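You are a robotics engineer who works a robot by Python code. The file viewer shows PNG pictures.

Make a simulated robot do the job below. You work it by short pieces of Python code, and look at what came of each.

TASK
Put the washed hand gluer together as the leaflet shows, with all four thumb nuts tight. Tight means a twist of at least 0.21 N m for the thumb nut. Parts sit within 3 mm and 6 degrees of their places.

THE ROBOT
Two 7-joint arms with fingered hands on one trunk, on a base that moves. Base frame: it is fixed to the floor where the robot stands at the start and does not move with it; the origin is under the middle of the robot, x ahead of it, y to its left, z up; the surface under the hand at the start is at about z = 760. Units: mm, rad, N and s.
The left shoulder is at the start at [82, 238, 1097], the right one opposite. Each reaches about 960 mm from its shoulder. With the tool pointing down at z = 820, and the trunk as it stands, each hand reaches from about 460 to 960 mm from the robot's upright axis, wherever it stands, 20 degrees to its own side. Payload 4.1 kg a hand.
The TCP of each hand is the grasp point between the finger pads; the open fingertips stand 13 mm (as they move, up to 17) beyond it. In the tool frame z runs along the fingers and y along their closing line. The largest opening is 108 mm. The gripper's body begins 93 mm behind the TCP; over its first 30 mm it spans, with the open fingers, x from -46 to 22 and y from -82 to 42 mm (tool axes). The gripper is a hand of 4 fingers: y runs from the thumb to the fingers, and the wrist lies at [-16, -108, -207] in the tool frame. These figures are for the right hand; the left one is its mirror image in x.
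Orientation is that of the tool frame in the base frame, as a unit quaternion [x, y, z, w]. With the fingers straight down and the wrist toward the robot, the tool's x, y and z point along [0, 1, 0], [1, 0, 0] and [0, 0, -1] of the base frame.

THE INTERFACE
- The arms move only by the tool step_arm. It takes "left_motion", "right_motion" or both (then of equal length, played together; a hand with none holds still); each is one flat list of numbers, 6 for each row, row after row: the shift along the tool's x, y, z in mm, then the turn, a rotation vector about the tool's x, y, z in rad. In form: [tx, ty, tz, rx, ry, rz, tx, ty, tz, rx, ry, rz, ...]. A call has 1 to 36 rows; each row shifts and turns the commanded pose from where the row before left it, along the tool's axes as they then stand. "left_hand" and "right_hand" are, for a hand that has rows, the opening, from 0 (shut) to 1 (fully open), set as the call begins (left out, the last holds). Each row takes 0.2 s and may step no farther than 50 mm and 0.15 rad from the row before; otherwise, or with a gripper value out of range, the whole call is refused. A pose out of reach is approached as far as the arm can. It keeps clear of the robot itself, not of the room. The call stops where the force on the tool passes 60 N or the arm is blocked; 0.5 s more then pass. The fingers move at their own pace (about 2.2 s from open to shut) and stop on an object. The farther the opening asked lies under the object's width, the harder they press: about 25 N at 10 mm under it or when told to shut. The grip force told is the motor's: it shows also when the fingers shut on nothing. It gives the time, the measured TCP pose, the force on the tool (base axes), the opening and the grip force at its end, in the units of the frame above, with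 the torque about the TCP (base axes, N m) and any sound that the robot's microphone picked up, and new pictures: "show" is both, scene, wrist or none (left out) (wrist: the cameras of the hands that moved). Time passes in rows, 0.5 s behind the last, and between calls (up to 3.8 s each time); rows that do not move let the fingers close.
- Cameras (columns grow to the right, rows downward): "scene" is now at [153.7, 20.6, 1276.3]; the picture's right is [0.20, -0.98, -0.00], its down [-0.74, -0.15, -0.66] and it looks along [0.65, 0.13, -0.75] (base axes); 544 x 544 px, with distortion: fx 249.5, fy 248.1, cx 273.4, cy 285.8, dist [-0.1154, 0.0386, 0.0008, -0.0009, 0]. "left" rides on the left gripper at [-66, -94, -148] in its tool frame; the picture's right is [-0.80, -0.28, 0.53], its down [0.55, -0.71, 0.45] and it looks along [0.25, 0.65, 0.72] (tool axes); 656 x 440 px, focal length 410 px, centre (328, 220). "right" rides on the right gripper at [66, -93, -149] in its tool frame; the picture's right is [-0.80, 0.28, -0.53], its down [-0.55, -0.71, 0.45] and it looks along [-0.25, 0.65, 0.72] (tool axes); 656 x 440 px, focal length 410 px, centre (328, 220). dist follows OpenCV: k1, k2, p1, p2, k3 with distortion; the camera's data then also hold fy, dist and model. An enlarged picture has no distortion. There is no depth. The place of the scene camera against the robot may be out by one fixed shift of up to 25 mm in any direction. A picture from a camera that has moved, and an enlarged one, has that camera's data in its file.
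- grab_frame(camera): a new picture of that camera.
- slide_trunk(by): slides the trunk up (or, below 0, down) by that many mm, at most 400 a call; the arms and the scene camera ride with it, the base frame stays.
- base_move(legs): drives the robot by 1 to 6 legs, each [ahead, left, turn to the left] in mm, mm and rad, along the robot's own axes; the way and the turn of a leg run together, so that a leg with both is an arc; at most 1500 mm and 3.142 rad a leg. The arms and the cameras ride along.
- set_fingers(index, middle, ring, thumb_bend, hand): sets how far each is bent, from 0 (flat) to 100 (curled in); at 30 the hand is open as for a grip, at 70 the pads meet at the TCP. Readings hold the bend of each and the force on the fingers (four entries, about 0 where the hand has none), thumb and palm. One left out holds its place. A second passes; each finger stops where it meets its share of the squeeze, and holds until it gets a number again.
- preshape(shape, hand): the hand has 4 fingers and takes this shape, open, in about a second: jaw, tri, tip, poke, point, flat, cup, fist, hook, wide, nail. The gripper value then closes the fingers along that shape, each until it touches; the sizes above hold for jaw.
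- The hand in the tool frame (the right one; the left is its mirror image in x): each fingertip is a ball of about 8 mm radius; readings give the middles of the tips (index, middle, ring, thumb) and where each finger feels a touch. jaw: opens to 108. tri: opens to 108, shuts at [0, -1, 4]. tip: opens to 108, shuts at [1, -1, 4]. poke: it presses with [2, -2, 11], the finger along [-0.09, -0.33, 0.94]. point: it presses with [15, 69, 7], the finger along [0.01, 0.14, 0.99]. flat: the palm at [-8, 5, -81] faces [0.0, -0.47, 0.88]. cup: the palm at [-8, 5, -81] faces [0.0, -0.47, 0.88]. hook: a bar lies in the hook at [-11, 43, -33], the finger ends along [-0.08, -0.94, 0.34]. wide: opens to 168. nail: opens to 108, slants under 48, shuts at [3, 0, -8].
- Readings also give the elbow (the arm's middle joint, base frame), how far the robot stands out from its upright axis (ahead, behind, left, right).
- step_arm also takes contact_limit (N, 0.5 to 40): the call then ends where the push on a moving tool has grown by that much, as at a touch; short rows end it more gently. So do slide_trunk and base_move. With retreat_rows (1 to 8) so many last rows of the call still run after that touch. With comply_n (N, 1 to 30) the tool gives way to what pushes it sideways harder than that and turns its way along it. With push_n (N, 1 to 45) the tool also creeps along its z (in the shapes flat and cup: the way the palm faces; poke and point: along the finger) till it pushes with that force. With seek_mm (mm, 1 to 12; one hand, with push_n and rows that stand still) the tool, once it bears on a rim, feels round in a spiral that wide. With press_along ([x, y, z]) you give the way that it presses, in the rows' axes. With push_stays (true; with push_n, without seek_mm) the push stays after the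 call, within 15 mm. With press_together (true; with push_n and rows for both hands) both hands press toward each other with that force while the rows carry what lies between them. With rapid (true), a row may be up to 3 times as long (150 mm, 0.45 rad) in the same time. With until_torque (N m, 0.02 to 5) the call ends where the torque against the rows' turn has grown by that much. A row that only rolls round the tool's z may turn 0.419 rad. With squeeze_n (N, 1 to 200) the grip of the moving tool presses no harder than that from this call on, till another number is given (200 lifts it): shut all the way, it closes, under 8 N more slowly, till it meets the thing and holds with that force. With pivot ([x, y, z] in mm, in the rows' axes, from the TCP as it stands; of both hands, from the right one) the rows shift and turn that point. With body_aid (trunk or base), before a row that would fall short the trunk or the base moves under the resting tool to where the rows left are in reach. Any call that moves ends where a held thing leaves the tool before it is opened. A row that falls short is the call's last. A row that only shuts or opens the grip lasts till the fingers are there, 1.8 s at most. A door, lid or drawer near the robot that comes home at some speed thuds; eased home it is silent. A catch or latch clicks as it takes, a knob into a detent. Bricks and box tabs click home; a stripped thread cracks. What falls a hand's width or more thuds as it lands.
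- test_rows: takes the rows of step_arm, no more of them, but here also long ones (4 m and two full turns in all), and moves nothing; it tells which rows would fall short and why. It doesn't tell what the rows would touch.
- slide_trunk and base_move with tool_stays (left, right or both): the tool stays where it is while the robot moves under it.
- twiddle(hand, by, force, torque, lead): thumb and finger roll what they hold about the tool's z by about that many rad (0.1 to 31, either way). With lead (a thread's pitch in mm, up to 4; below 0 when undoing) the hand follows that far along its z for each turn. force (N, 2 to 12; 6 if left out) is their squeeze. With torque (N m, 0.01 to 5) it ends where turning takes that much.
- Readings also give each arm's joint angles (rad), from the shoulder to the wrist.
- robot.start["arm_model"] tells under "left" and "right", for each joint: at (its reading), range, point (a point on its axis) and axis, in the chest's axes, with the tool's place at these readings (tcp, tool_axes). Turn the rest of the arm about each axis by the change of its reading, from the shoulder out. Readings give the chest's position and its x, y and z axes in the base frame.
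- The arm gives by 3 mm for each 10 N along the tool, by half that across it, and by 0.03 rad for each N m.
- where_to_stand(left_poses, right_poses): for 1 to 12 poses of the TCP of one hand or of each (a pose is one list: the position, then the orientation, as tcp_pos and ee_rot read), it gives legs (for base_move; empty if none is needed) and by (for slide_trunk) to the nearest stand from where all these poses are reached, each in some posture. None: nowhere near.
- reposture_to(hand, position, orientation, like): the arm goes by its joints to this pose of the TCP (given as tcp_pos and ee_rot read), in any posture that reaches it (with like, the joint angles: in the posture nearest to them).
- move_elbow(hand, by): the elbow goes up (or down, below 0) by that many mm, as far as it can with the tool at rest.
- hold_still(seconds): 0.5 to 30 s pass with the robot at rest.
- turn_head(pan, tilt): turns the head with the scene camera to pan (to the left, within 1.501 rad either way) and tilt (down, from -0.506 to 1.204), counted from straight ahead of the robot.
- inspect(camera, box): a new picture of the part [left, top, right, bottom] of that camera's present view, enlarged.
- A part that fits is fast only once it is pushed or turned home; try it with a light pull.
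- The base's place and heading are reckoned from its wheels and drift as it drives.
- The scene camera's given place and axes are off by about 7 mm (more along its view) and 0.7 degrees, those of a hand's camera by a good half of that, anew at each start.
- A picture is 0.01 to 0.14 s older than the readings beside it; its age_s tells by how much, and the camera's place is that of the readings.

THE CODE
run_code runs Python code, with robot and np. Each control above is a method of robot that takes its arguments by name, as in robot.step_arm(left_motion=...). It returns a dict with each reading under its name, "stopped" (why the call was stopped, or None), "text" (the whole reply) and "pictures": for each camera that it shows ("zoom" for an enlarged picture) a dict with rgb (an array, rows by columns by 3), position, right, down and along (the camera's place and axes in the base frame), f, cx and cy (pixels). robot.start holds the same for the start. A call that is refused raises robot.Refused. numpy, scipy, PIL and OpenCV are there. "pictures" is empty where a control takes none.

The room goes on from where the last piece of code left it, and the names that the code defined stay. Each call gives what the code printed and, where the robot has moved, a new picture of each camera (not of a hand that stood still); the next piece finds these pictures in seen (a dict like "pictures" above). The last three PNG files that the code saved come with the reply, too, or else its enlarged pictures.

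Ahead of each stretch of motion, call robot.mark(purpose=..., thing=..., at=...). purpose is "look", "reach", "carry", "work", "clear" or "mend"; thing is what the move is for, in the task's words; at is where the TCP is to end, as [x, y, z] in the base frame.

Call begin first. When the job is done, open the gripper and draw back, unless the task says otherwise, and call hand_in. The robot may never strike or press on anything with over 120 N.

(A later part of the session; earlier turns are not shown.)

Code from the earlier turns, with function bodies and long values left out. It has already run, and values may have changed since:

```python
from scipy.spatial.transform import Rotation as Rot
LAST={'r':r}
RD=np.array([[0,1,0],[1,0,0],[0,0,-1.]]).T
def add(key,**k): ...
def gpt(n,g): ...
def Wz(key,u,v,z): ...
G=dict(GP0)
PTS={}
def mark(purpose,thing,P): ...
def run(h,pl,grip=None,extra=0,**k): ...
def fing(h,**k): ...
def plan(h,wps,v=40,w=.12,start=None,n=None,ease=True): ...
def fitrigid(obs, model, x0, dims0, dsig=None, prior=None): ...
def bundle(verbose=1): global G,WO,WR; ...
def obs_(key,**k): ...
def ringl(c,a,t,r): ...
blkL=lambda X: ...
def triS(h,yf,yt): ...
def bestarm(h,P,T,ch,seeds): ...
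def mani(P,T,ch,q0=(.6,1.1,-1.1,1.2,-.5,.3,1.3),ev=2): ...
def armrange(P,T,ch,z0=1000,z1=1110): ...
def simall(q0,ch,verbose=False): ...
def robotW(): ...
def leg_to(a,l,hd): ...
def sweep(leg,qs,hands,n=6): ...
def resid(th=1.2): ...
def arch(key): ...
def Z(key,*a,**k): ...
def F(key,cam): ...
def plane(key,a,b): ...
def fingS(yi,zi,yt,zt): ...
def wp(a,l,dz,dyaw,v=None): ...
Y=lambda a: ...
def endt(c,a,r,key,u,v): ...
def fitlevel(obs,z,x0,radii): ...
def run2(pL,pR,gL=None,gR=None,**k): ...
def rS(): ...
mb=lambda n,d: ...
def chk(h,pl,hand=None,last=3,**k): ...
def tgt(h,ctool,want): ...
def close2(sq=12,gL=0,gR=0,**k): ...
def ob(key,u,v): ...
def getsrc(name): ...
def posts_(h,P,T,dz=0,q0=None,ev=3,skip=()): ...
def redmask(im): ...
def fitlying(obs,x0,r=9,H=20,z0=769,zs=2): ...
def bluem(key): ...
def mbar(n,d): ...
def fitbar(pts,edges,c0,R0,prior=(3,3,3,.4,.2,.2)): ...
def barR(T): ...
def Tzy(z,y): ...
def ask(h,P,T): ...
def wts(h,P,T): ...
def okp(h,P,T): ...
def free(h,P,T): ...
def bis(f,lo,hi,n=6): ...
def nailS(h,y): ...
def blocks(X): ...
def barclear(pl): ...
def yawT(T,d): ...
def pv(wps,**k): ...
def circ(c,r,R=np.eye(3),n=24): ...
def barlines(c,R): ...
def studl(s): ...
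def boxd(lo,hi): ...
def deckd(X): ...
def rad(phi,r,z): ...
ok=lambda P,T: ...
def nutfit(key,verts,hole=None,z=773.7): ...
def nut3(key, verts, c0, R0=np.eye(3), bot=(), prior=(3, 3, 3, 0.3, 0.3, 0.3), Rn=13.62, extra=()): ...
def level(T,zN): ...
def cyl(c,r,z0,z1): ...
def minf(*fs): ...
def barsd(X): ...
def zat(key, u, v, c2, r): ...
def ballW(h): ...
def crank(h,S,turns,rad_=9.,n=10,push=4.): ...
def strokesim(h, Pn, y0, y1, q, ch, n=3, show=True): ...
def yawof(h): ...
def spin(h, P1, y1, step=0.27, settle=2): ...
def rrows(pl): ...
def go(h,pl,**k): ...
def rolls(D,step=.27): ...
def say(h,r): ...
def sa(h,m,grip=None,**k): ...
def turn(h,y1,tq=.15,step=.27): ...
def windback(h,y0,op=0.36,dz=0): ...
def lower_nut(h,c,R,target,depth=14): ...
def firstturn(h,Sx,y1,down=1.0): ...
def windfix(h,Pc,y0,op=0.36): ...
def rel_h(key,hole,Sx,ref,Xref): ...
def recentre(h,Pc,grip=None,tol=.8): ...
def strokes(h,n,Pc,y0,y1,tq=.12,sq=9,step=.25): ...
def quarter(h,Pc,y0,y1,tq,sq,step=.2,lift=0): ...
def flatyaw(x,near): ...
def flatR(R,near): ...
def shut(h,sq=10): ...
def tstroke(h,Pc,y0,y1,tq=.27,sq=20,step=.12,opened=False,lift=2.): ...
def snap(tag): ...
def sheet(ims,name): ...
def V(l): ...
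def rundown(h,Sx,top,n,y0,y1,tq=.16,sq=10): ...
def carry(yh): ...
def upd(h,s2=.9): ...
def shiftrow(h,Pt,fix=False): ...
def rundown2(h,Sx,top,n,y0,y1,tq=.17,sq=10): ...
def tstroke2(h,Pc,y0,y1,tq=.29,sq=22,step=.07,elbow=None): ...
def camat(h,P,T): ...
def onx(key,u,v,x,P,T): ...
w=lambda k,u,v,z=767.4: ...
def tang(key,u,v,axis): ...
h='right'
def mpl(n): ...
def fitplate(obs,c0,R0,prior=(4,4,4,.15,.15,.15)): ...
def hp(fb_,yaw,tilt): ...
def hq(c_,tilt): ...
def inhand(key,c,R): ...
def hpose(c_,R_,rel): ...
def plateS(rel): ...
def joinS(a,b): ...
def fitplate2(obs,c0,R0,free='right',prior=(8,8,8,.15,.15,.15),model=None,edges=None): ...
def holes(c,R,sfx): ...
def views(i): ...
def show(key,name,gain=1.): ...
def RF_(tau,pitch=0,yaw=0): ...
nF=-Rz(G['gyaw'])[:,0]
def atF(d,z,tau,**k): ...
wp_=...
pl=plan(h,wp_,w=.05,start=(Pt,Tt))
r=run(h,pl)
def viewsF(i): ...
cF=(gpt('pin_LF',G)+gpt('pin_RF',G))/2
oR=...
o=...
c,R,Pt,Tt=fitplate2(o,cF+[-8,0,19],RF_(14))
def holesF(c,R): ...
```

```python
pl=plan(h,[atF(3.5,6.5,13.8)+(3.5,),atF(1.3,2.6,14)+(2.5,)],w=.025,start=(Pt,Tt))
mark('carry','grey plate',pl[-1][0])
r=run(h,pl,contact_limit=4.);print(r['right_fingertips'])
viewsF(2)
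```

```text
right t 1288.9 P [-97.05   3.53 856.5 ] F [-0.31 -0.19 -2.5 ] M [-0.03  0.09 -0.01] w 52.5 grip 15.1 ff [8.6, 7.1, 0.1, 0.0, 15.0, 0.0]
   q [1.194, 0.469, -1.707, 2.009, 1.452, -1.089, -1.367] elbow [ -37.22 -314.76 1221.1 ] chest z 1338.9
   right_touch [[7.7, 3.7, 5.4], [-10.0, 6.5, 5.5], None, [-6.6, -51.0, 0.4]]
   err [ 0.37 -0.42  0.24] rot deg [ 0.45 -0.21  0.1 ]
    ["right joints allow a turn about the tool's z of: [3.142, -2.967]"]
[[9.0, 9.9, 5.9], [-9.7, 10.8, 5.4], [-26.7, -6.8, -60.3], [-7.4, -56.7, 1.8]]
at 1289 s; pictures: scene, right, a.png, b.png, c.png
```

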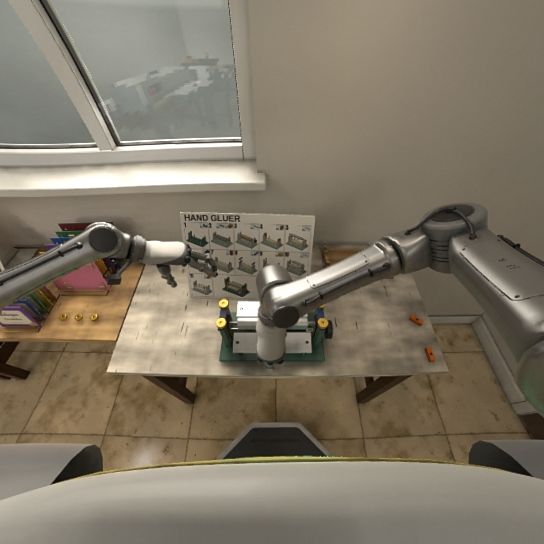

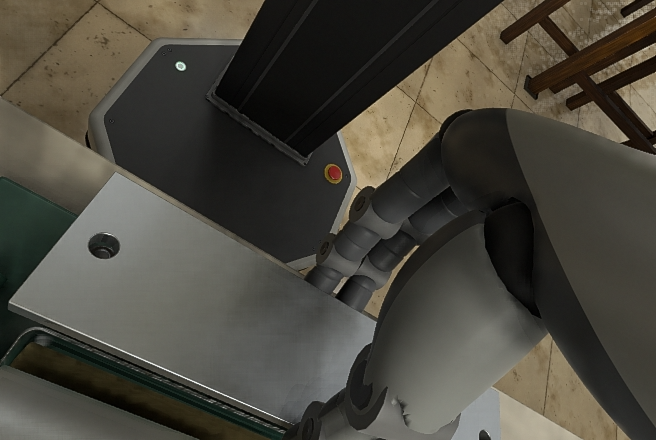

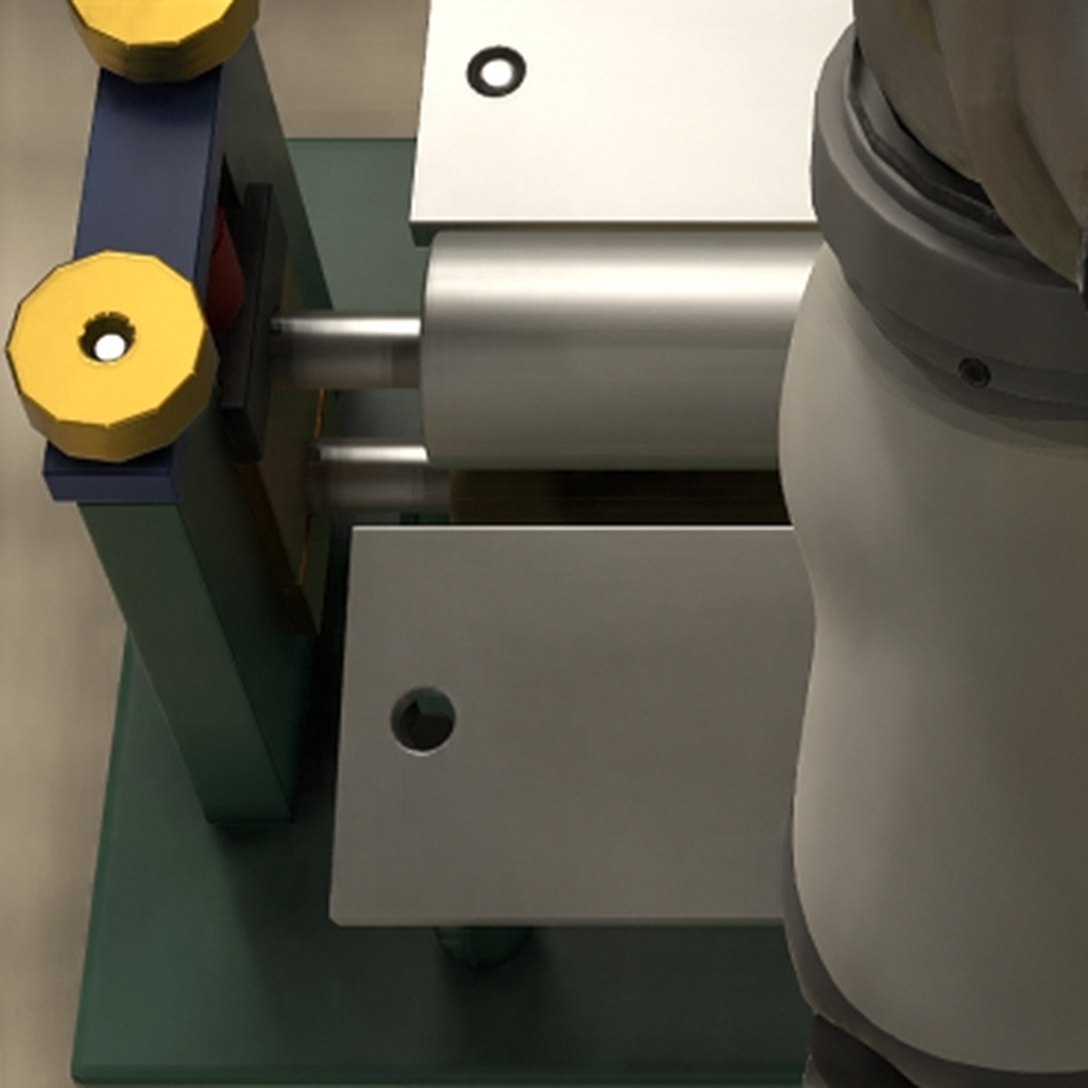

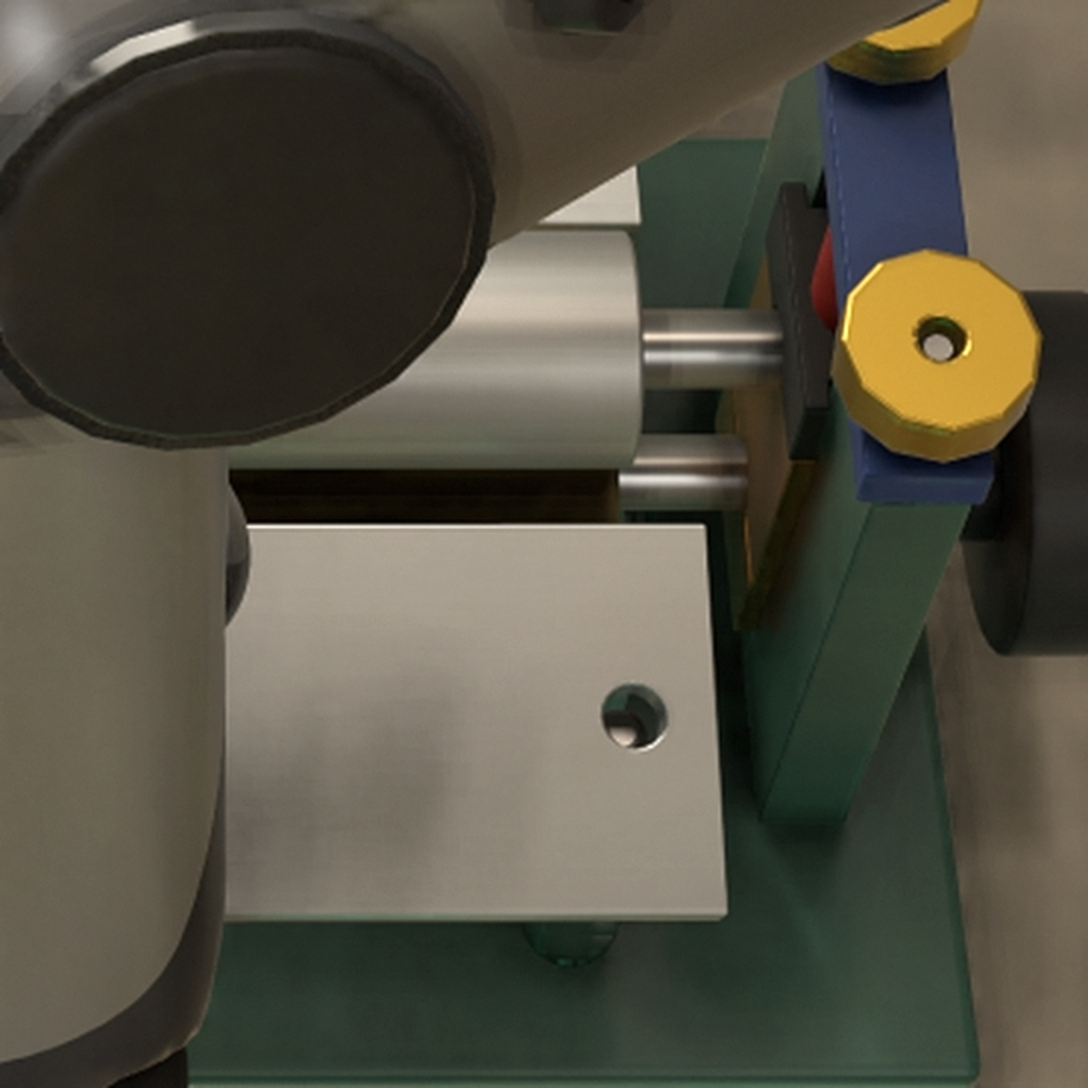

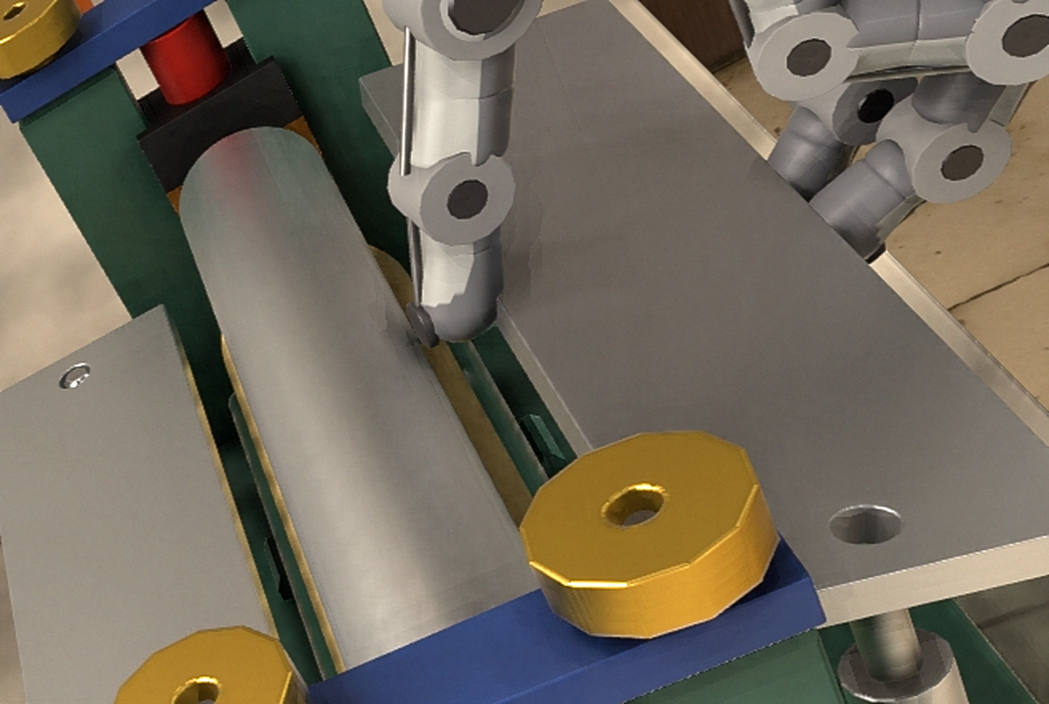

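```python
add('w2l',nutLF=(635,506),pin_RB=(74,375));add('w2s',nutLF=(107,337),stud_LF=(109,346),pin_LB=(496,71));add('w2s2',stud_RF=(937,346))
bundle(0)
o=[('w2s','hR',423,720),('w2s','nR',352,527),('w2s','fR',330,916),('w2s2','hL',634,716),('w2s2','nL',705,524),('w2s2','fL',727,913),
('w2l','hR',866,524),('w2l','nL',361,77),('w2l','near',500,303),('w2l','near',593,448),('w2l','far',768,160),('w2l','far',1045,448),('w2l','right',822,590),('w2l','right',1045,535),('w2l','right_b',1045,573)]+[('w2'+k,n,u,v) for k,n,u,v in oR]
c,R,Pt,Tt=fitplate2(o,cF+[-3,0,10],RF_(14));holesF(c,R);rel=(Tt.T@(c-Pt),Tt.T@R)
```

```text
centre [-74.55   7.31 863.19] rot(a,l,z) [-22.02  -0.34 178.25] sd [0.08 0.1  0.15] [0.08 0.32 0.05] 
  nuis [0.8 0.3 0.6] [-0.26 -0.02  0.06] res [ 0.1  0.3  0.4  0.2  0.1  0.5  0.1  0.6 -0.  -0.3 -0.2  0.4 -0.1  0.2 -0.   0.2  0.1  0.2  0.1 -0.1 -0.   0.1 -0. ]
  hole world-right [-0.67 -0.87  3.39]  world-left [-1.33 -0.77  4.26] rel rot [-0.28 14.09  0.17]
at 1289 s; pictures: none, as the robot has not moved
```

```python
pl=[(Pt,Tt)]+[atF(d,z,t) for d,z,t in((.8,2.2,14),(.7,.5,14),(.5,-1.2,13.7),(.3,-3,13),(.2,-4.8,11.5),(.1,-6.6,10),(0,-8.5,8.5))]
mark('carry','grey plate',pl[-1][0])
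r=run(h,pl,contact_limit=5.);print(r['right_fingertips'])
viewsF(3)
```

```text
right t 1290.7 P [-95.73   4.25 849.2 ] F [0.08 0.18 1.5 ] M [-0.01 -0.04 -0.02] w 52.3 grip 17.0 ff [8.5, 7.5, 0.0, 0.0, 17.7, 0.0]
   q [1.175, 0.454, -1.672, 1.915, 1.592, -1.107, -1.489] elbow [ -42.28 -311.6  1217.1 ] chest z 1339.0
   right_touch [[8.6, 3.9, 5.1], [-10.0, 5.1, 4.4], None, [-6.4, -52.6, 0.9]]
   err [0.19 0.33 1.82] rot deg [ 0.54 -0.5  -0.21]
    ["right joints allow a turn about the tool's z of: [3.316, -2.967]"]
[[9.0, 9.9, 5.9], [-9.7, 10.8, 5.4], [-26.7, -6.8, -60.3], [-7.4, -56.7, 1.8]]
at 1291 s; pictures: scene, right, a.png, b.png, c.png
```

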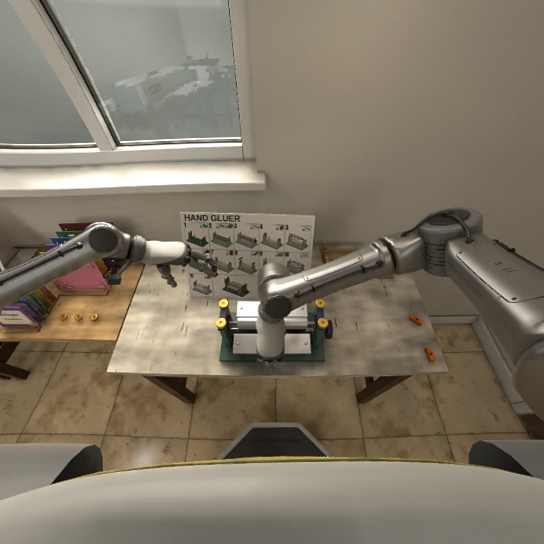

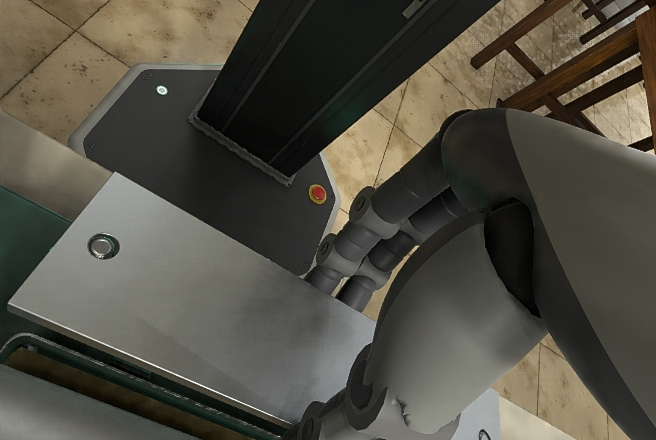

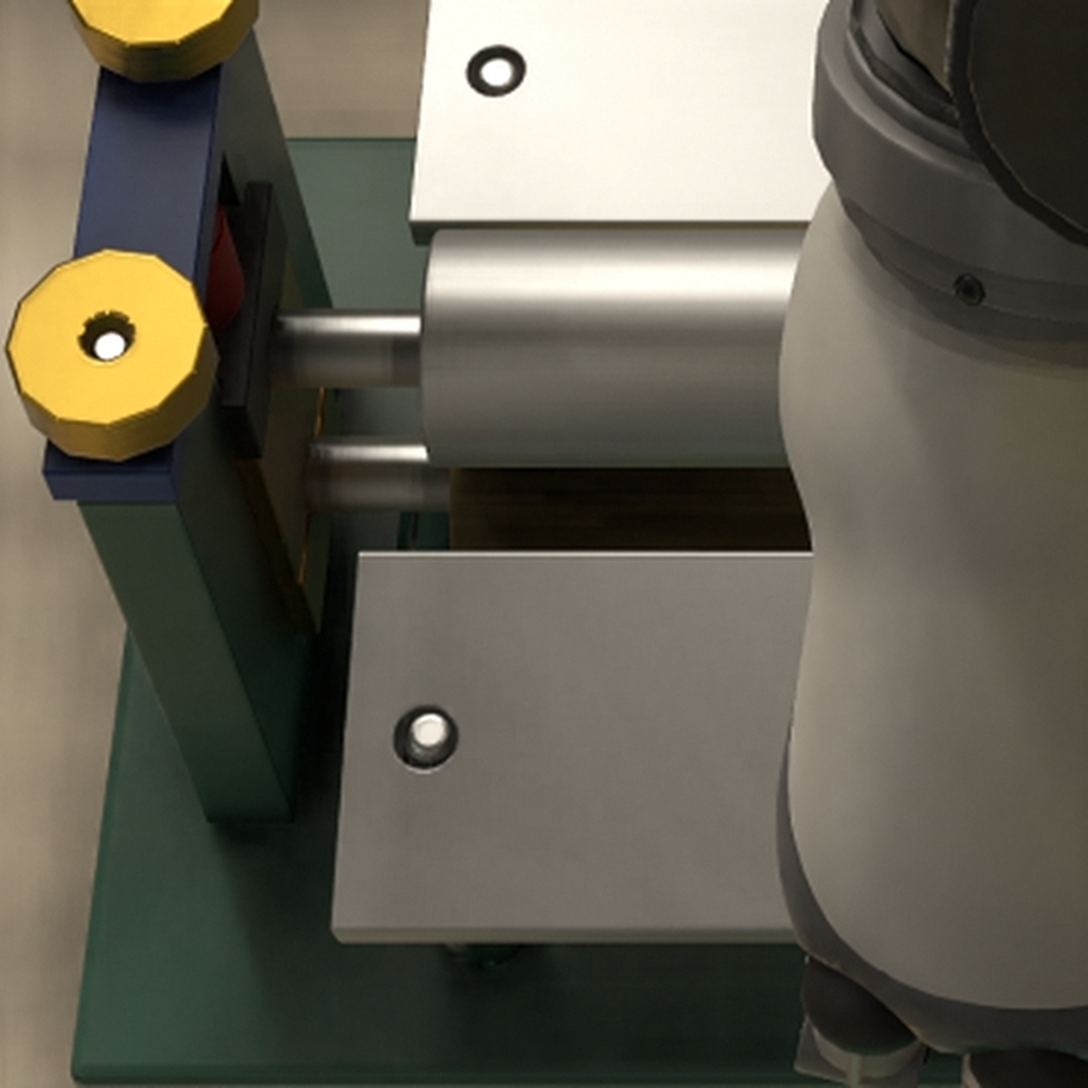

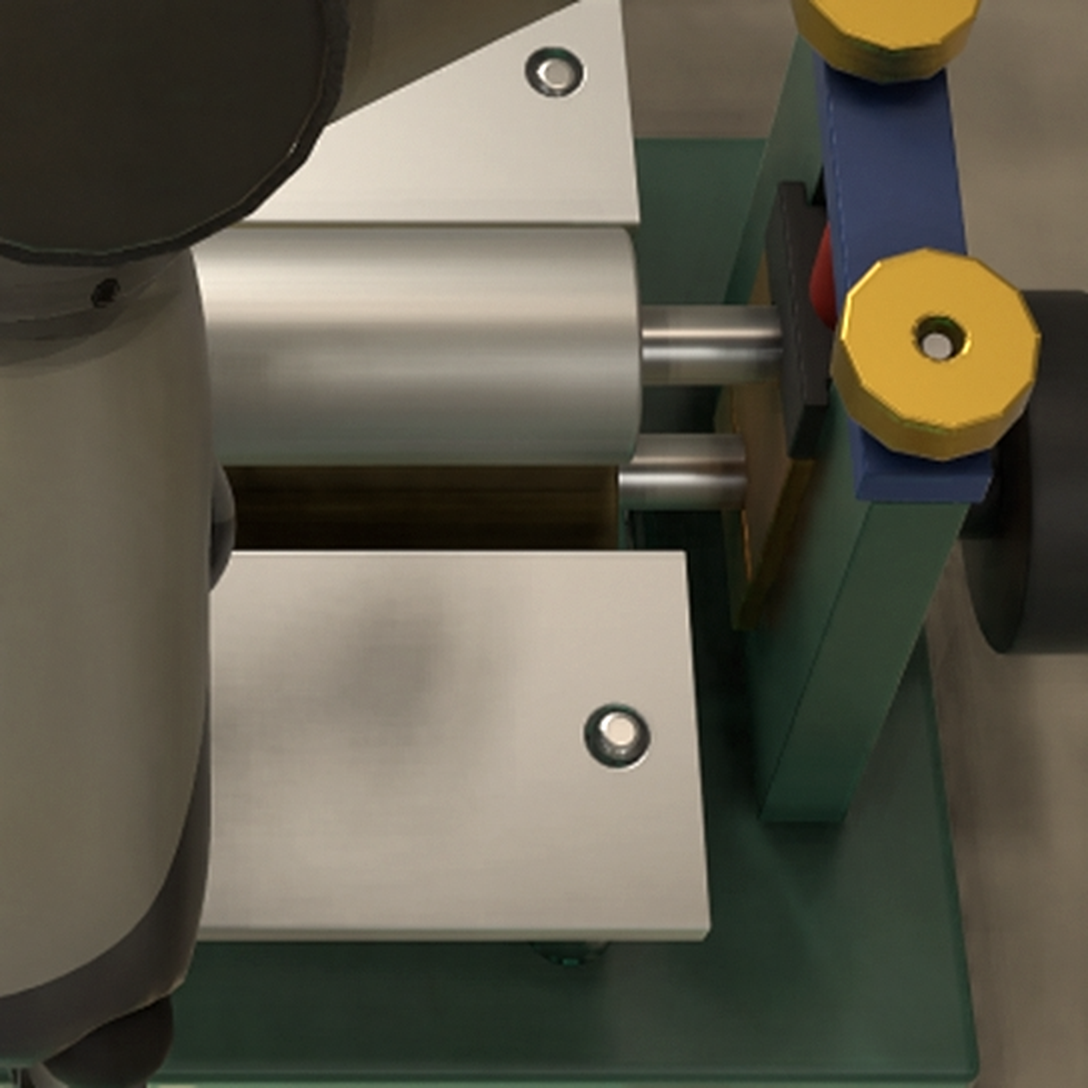

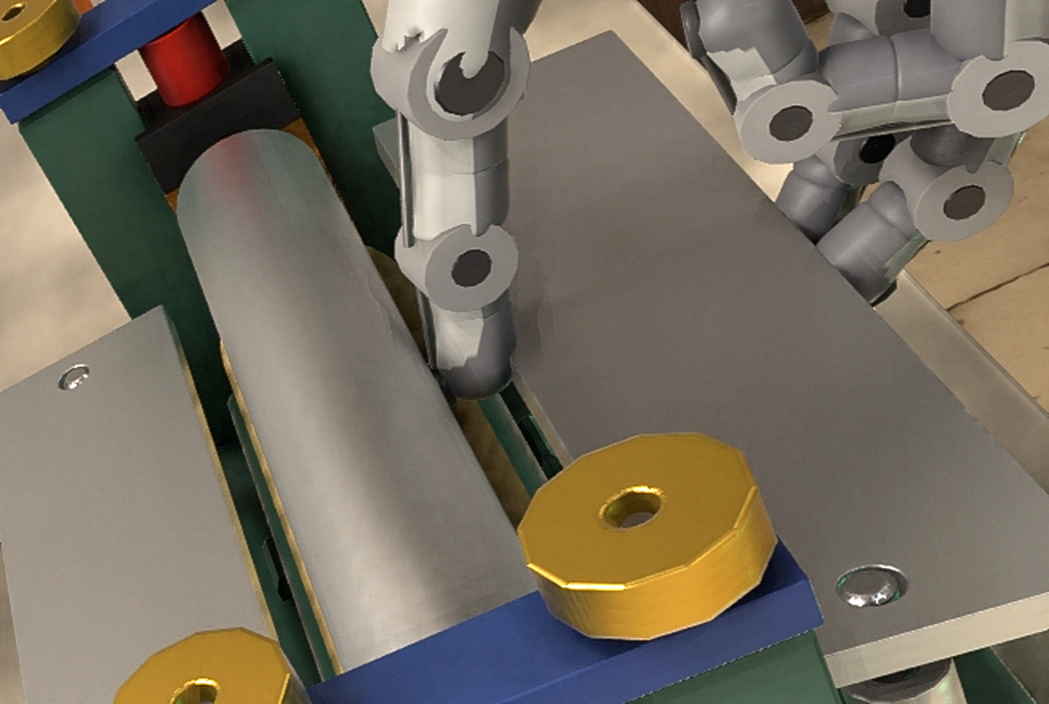

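```python
pl=[atF(d,z,t) for d,z,t in((0,-8.5,8.5),(.2,-10.3,7),(.3,-12.3,6),(.4,-14.3,5.2),(.4,-16,4.8),(.4,-17.3,4.5))]
mark('carry','grey plate',pl[-1][0])
r=run(h,pl,contact_limit=6.);print(r['right_fingertips'])
Z('w4l','left',[500,50,656,215],'c.png',gain=1.8)
```

```text
right t 1292.0 P [-95.44   3.68 839.4 ] F [-0.66  0.96 -1.1 ] M [0.   0.05 0.03] w 52.4 grip 15.8 ff [8.5, 7.5, 0.0, 0.1, 15.4, 0.0]
   q [1.155, 0.436, -1.649, 1.84, 1.684, -1.138, -1.574] elbow [ -40.72 -307.92 1206.3 ] chest z 1338.9
   right_touch [[8.4, 3.8, 4.8], [-10.0, 5.9, 5.0], None, [-6.4, -50.9, 1.0]]
   err [ 0.57 -0.25 -0.86] rot deg [ 0.1  -0.46 -0.28]
    ["right joints allow a turn about the tool's z of: [3.491, -2.967]"]
[[9.0, 9.9, 5.9], [-9.7, 10.8, 5.4], [-26.7, -6.8, -60.3], [-7.4, -56.7, 1.8]]
at 1292 s; pictures: scene, right, c.png
```

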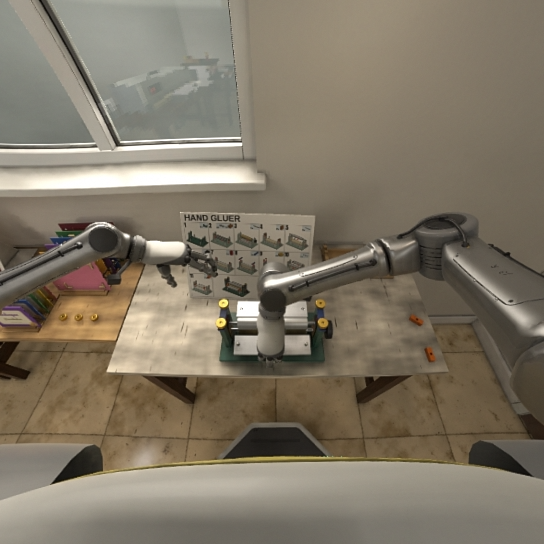

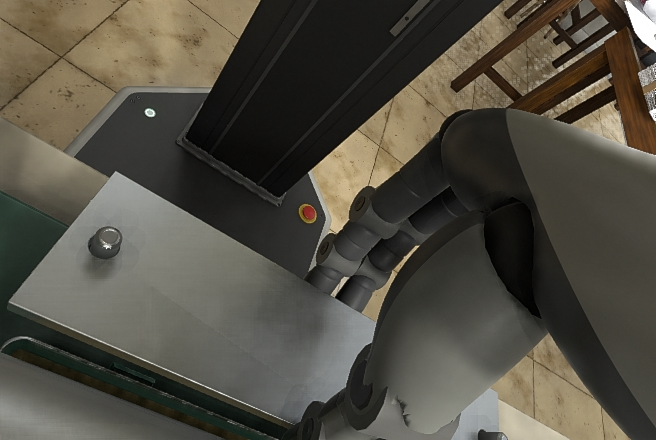

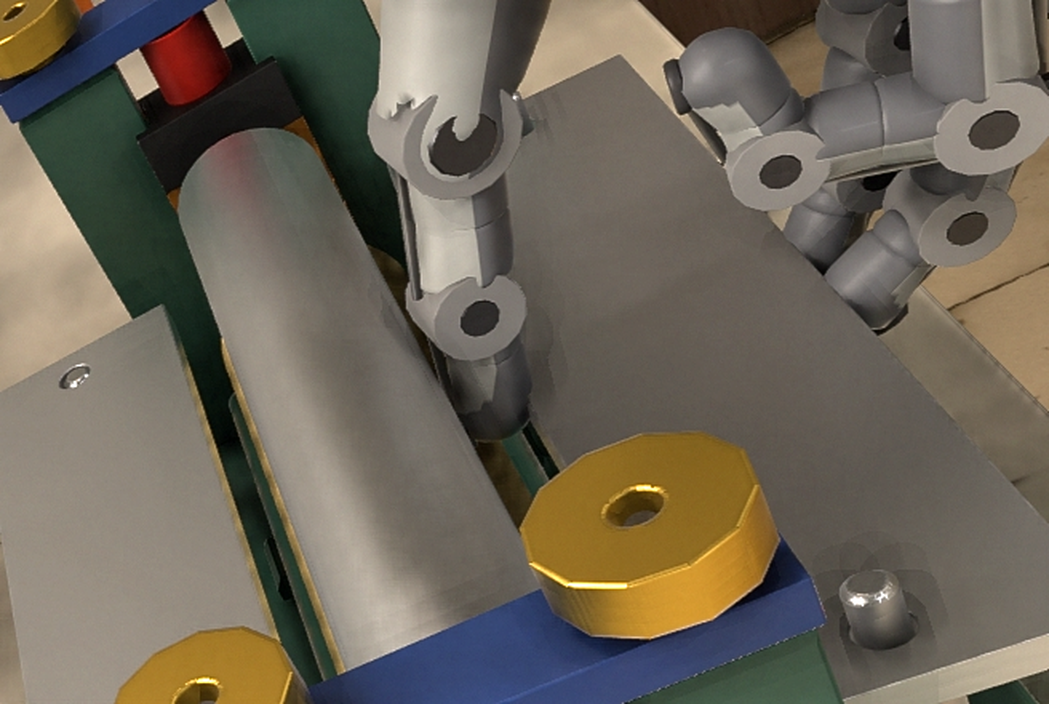

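```python
Pt,Tt=pl[-1]
ex=[(Pt+nF*d+[0,0,z],Tt) for d,z in((0,1.5),(.5,3.5),(2.2,6.5),(4.8,10),(8,16),(11,28))]
mark('clear','grey plate',ex[-1][0])
r=fing(h,index=56,middle=56,thumb_bend=33)
r=run(h,[(Pt,Tt)]+ex,contact_limit=6.)
viewsF(5)
```

```text
right t 1293.3 P [-95.26   3.6  839.6 ] F [-1.48  0.12  0.7 ] M [-0.01 -0.05 -0.04] w 70.8 grip 1.4 ff [0.1, 0.0, 0.0, 0.0, 2.6, 0.0]
   q [1.157, 0.436, -1.649, 1.84, 1.684, -1.138, -1.573] elbow [ -40.72 -307.92 1206.3 ] chest z 1339.0
   right_touch [None, None, None, [-6.4, -61.9, -9.5]]
   bend [56.0, 56.0, 95.0, 34.0] tips [[8.7, 26.2, 4.9], [-9.7, 25.2, 5.0], [-26.7, -6.8, -60.3], [-7.5, -58.7, 2.2]]
right t 1295.6 P [-105.79    5.06  866.9 ] F [-0.66 -0.25  0.9 ] M [-0.03  0.    0.02] w 69.9 grip 0.1 ff [0.0, 0.0, 0.0, 0.1, 0.0, 0.0]
   q [1.19, 0.461, -1.639, 1.923, 1.693, -1.138, -1.511] elbow [ -37.25 -313.11 1223.9 ] chest z 1340.6
   err [ 1.23  1.03 -1.36] rot deg [-0.1  -0.58 -0.29]
    ["right joints allow a turn about the tool's z of: [3.665, -3.142]"]
at 1296 s; pictures: scene, right, a.png, b.png, c.png
```

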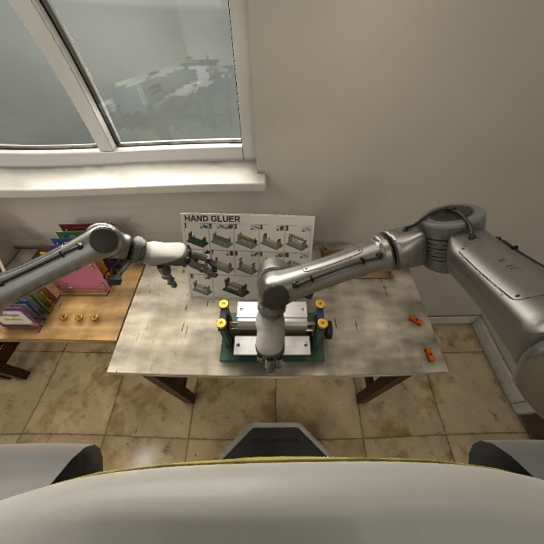

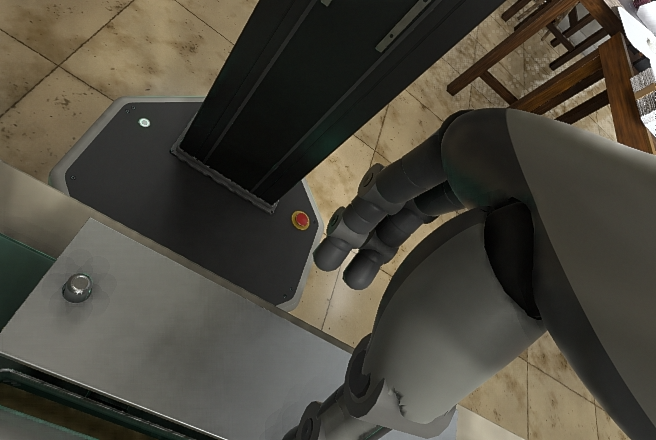

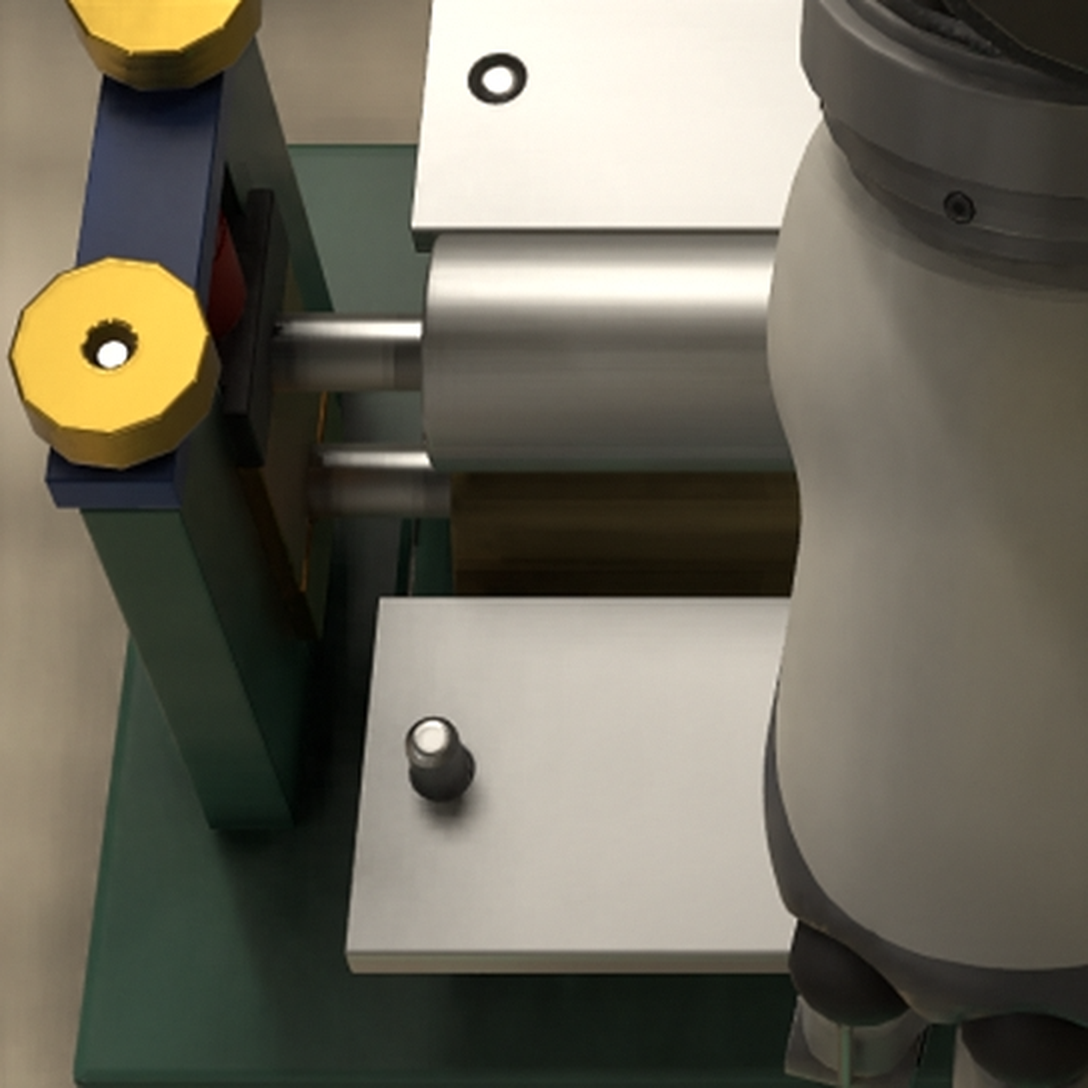

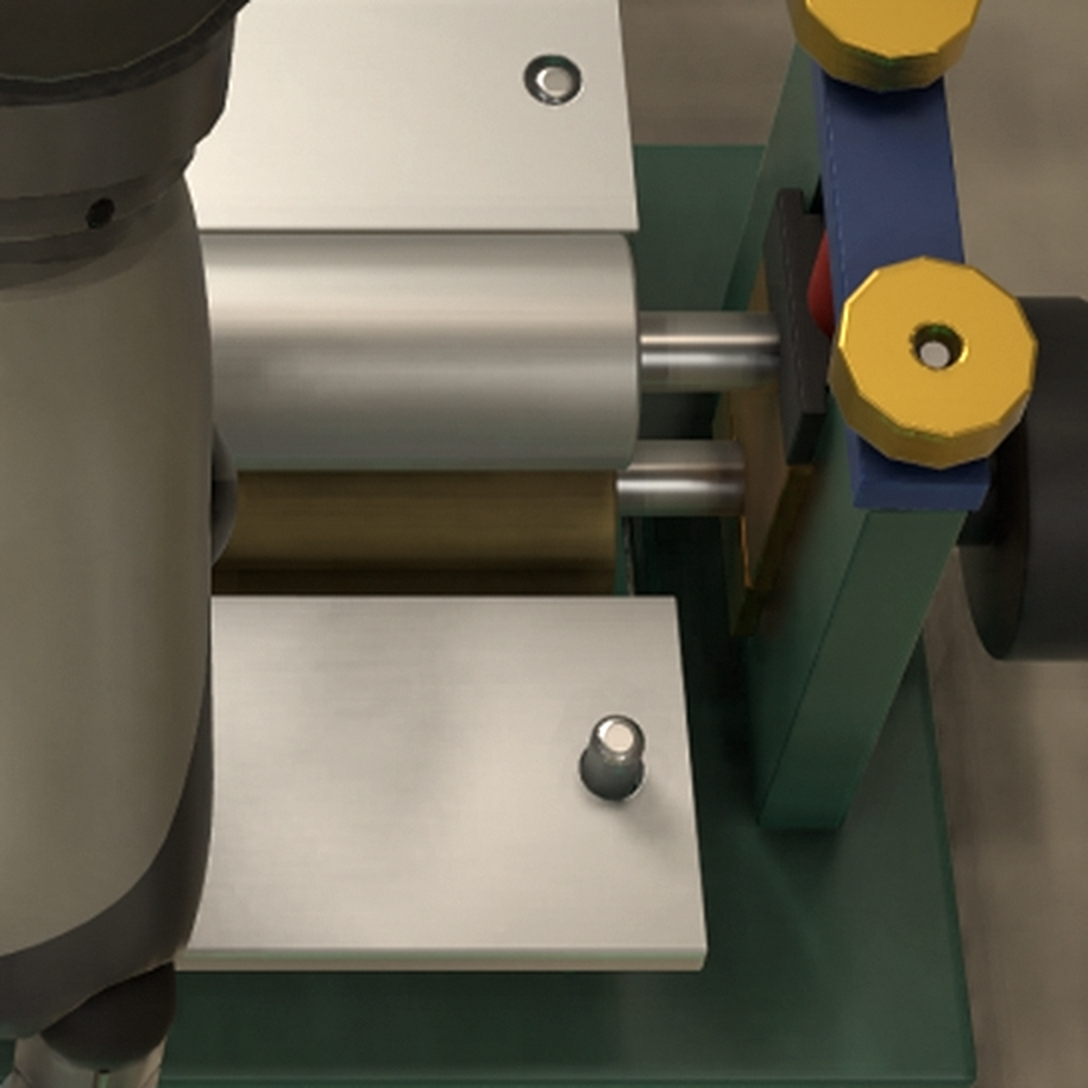

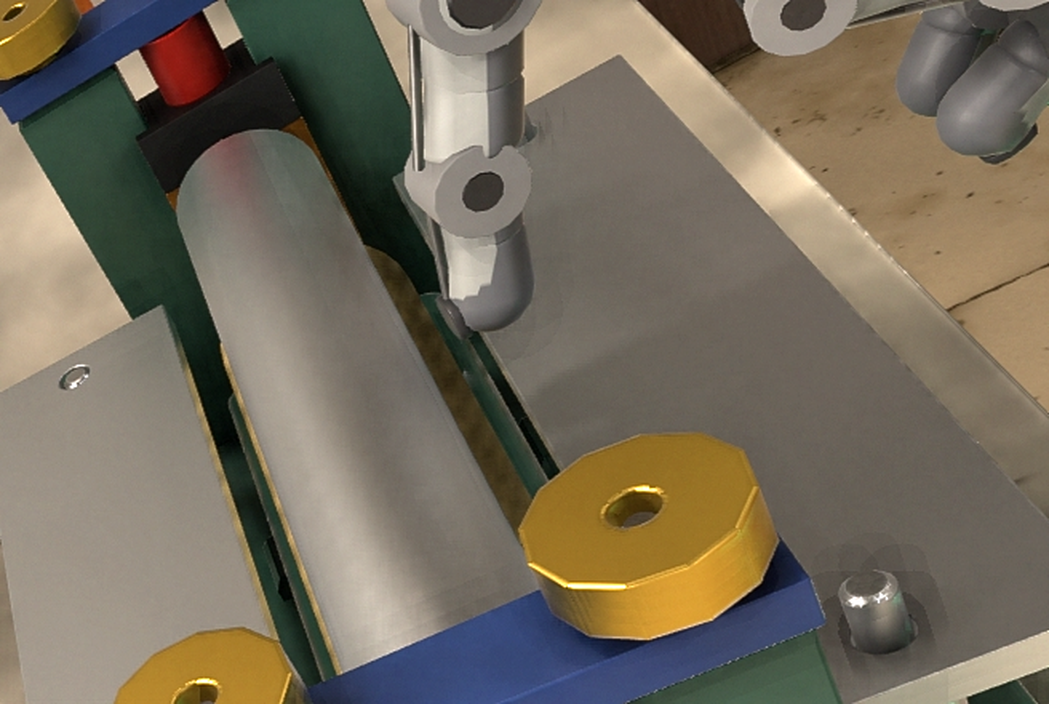

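```python
add('w5s',nutLF=(110,345),stud_LF=(112,354),pin_LB=(497,79),pin_LF=(432,738));add('w5s2',stud_RF=(934,354),pin_RB=(555,81),pin_RF=(619,737));add('w5l',nutLF=(634,507),pin_RB=(74,376),pin_LF=(868,587))
bundle(0)
o=[('w5s','nR',379,598),('w5s','fR',346,953),('w5s','fR_b',351,973),('w5s2','nL',675,597),('w5s2','fL',707,948),('w5s2','fL_b',703,968),('w5l','fL',620,56),('w5l','nL',393,177),('w5l','far',1045,512),('w5l','right',840,702),('w5l','right',1045,630),('w5l','near',560,470)]
c,R=fitplate(o,cF+[0,0,-12],RF_(0),prior=(5,5,5,.1,.1,.1));holesF(c,R)
Z('g1','scene',[402,306,432,334],'a.png',gain=1.4);Z('g2','scene',[414,339,446,369],'b.png',gain=1.4)
```

```text
centre [-72.2    7.62 840.49] rot(a,l,z) [ -0.24  -0.42 179.6 ] sd [0.07 0.08 0.12] [0.06 0.26 0.04] res [ 0.5  0.2  0.3  0.4  0.7  0.2  0.2  0.7  0.1  0.6 -0.1  0.6]
   holes(bottom) [-72.9 -88.3 832.7] [-71.5 103.7 833.6]
  hole world-right [ -0.14  -0.55 -19.47]  world-left [ -0.67  -0.48 -18.57] rel rot [-0.27  0.15  0.16]
at 1296 s; pictures: a.png, b.png
```

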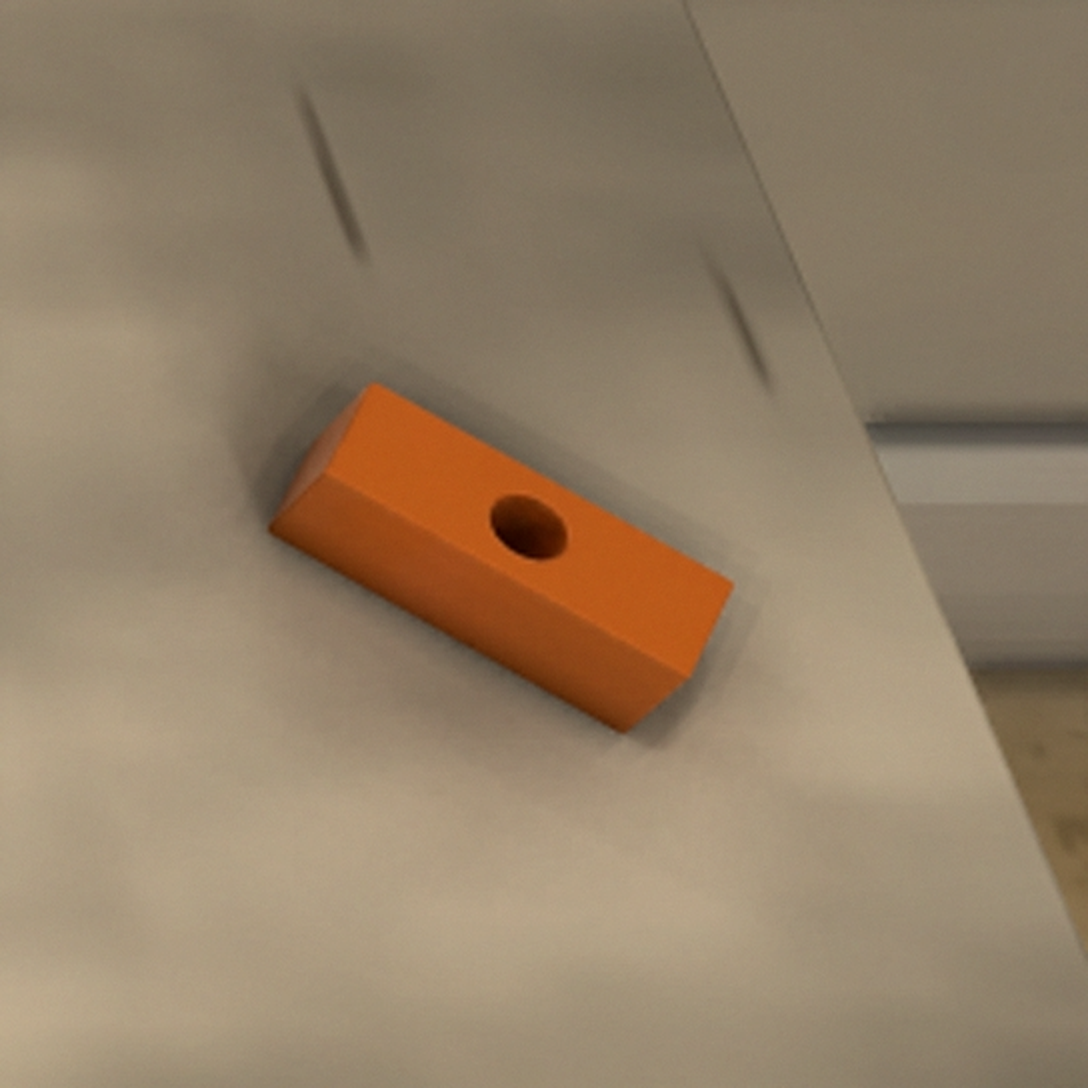

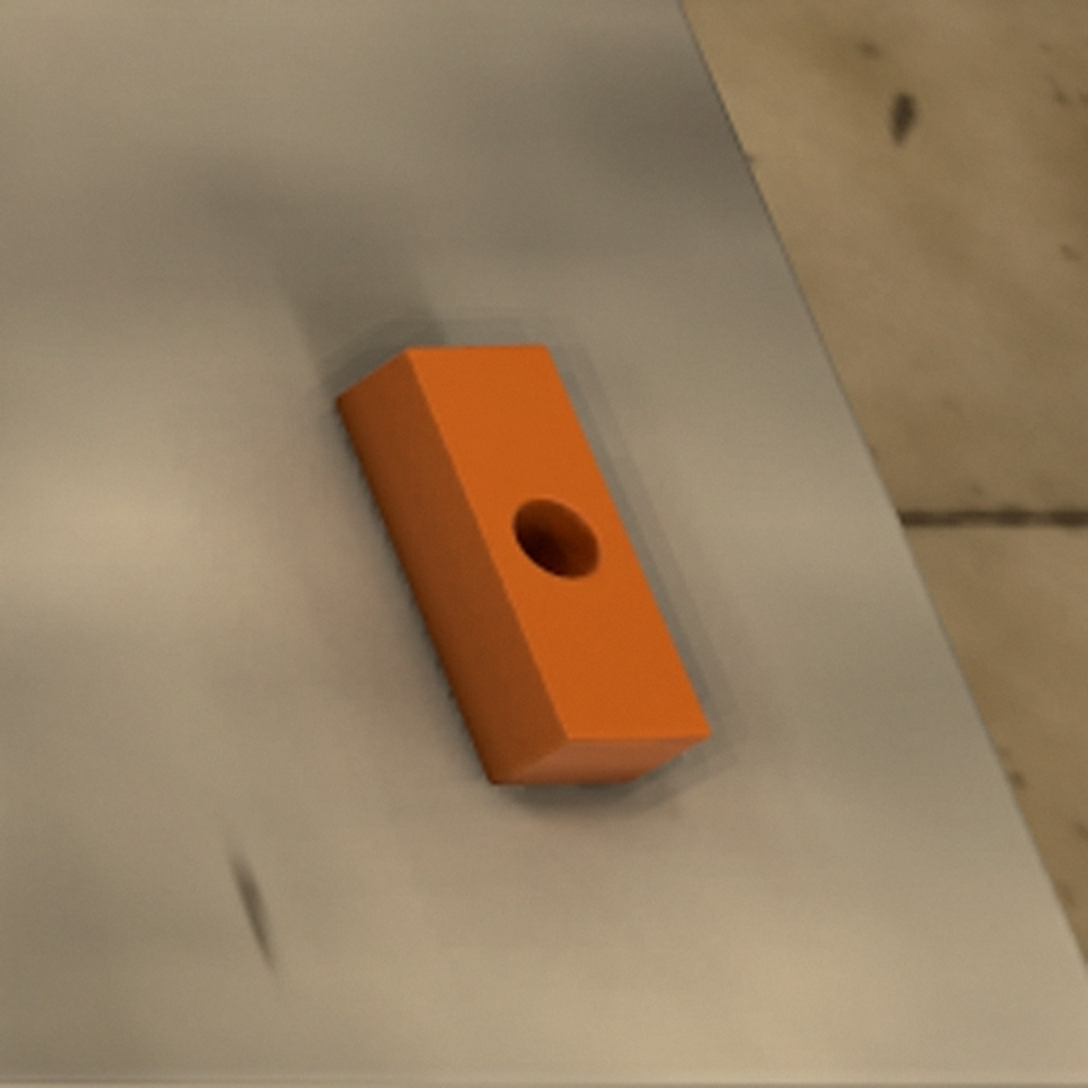

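```python
GD=dict(L=22.,Wd=8.,t=16.)
def mg(n,d=None):
    L,Wd,t=(GD['L'],GD['Wd'],GD['t']) if d is None else d;z=-t if n.endswith('_b') else 0.;n=n.replace('_b','')
    return np.array({'h':(0,0,z),'pp':(L,Wd,z),'pm':(L,-Wd,z),'mp':(-L,Wd,z),'mm':(-L,-Wd,z),'yp':(0,Wd,z),'ym':(0,-Wd,z),'xp':(L,0,z),'xm':(-L,0,z)}[n],float)
o1=[('g1','h',528,527),('g1','pm',374,382),('g1','pp',326,473),('g1','mm',735,585),('g1','mp',691,677),('g1','pp_b',269,529),('g1','mp_b',625,735)]
o2=[('g2','h',556,538),('g2','pm',546,345),('g2','pp',406,349),('g2','mm',711,736),('g2','mp',568,739),('g2','pp_b',337,400),('g2','mp_b',494,785),('g2','mm_b',636,781)]
x1=fitrigid(o1,mg,np.r_[36,-490,776,0,0,.8],np.array([22,8,16.]),dsig=np.array([2,2,2.]),prior=np.array([9,9,.3,.002,.002,1]))
x2=fitrigid(o2,mg,np.r_[-88,-495,776,0,0,0],np.array([22,8,16.]),dsig=np.array([2,2,2.]),prior=np.array([9,9,.3,.002,.002,1]))
print(np.linalg.norm(Wz('g2',513,538,776)-Wz('g2',600,538,776)))
```

```text
pos [  34.87 -489.83  776.  ] rot deg [-0.   -0.   50.76] dims [21.84  7.83 15.21] 
  sd [0.21 0.26 0.3 ] [0.11 0.11 0.39] res [0.18 0.05 0.17 0.04 0.15 0.14 0.11]
pos [ -89.05 -495.62  776.  ] rot deg [-0.01  0.01  1.11] dims [21.78  7.85 15.18] 
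  sd [0.16 0.26 0.3 ] [0.11 0.11 0.35] res [0.16 0.07 0.06 0.13 0.11 0.18 0.1  0.15]
9.549485584811212
at 1296 s; pictures: none, as the robot has not moved
```

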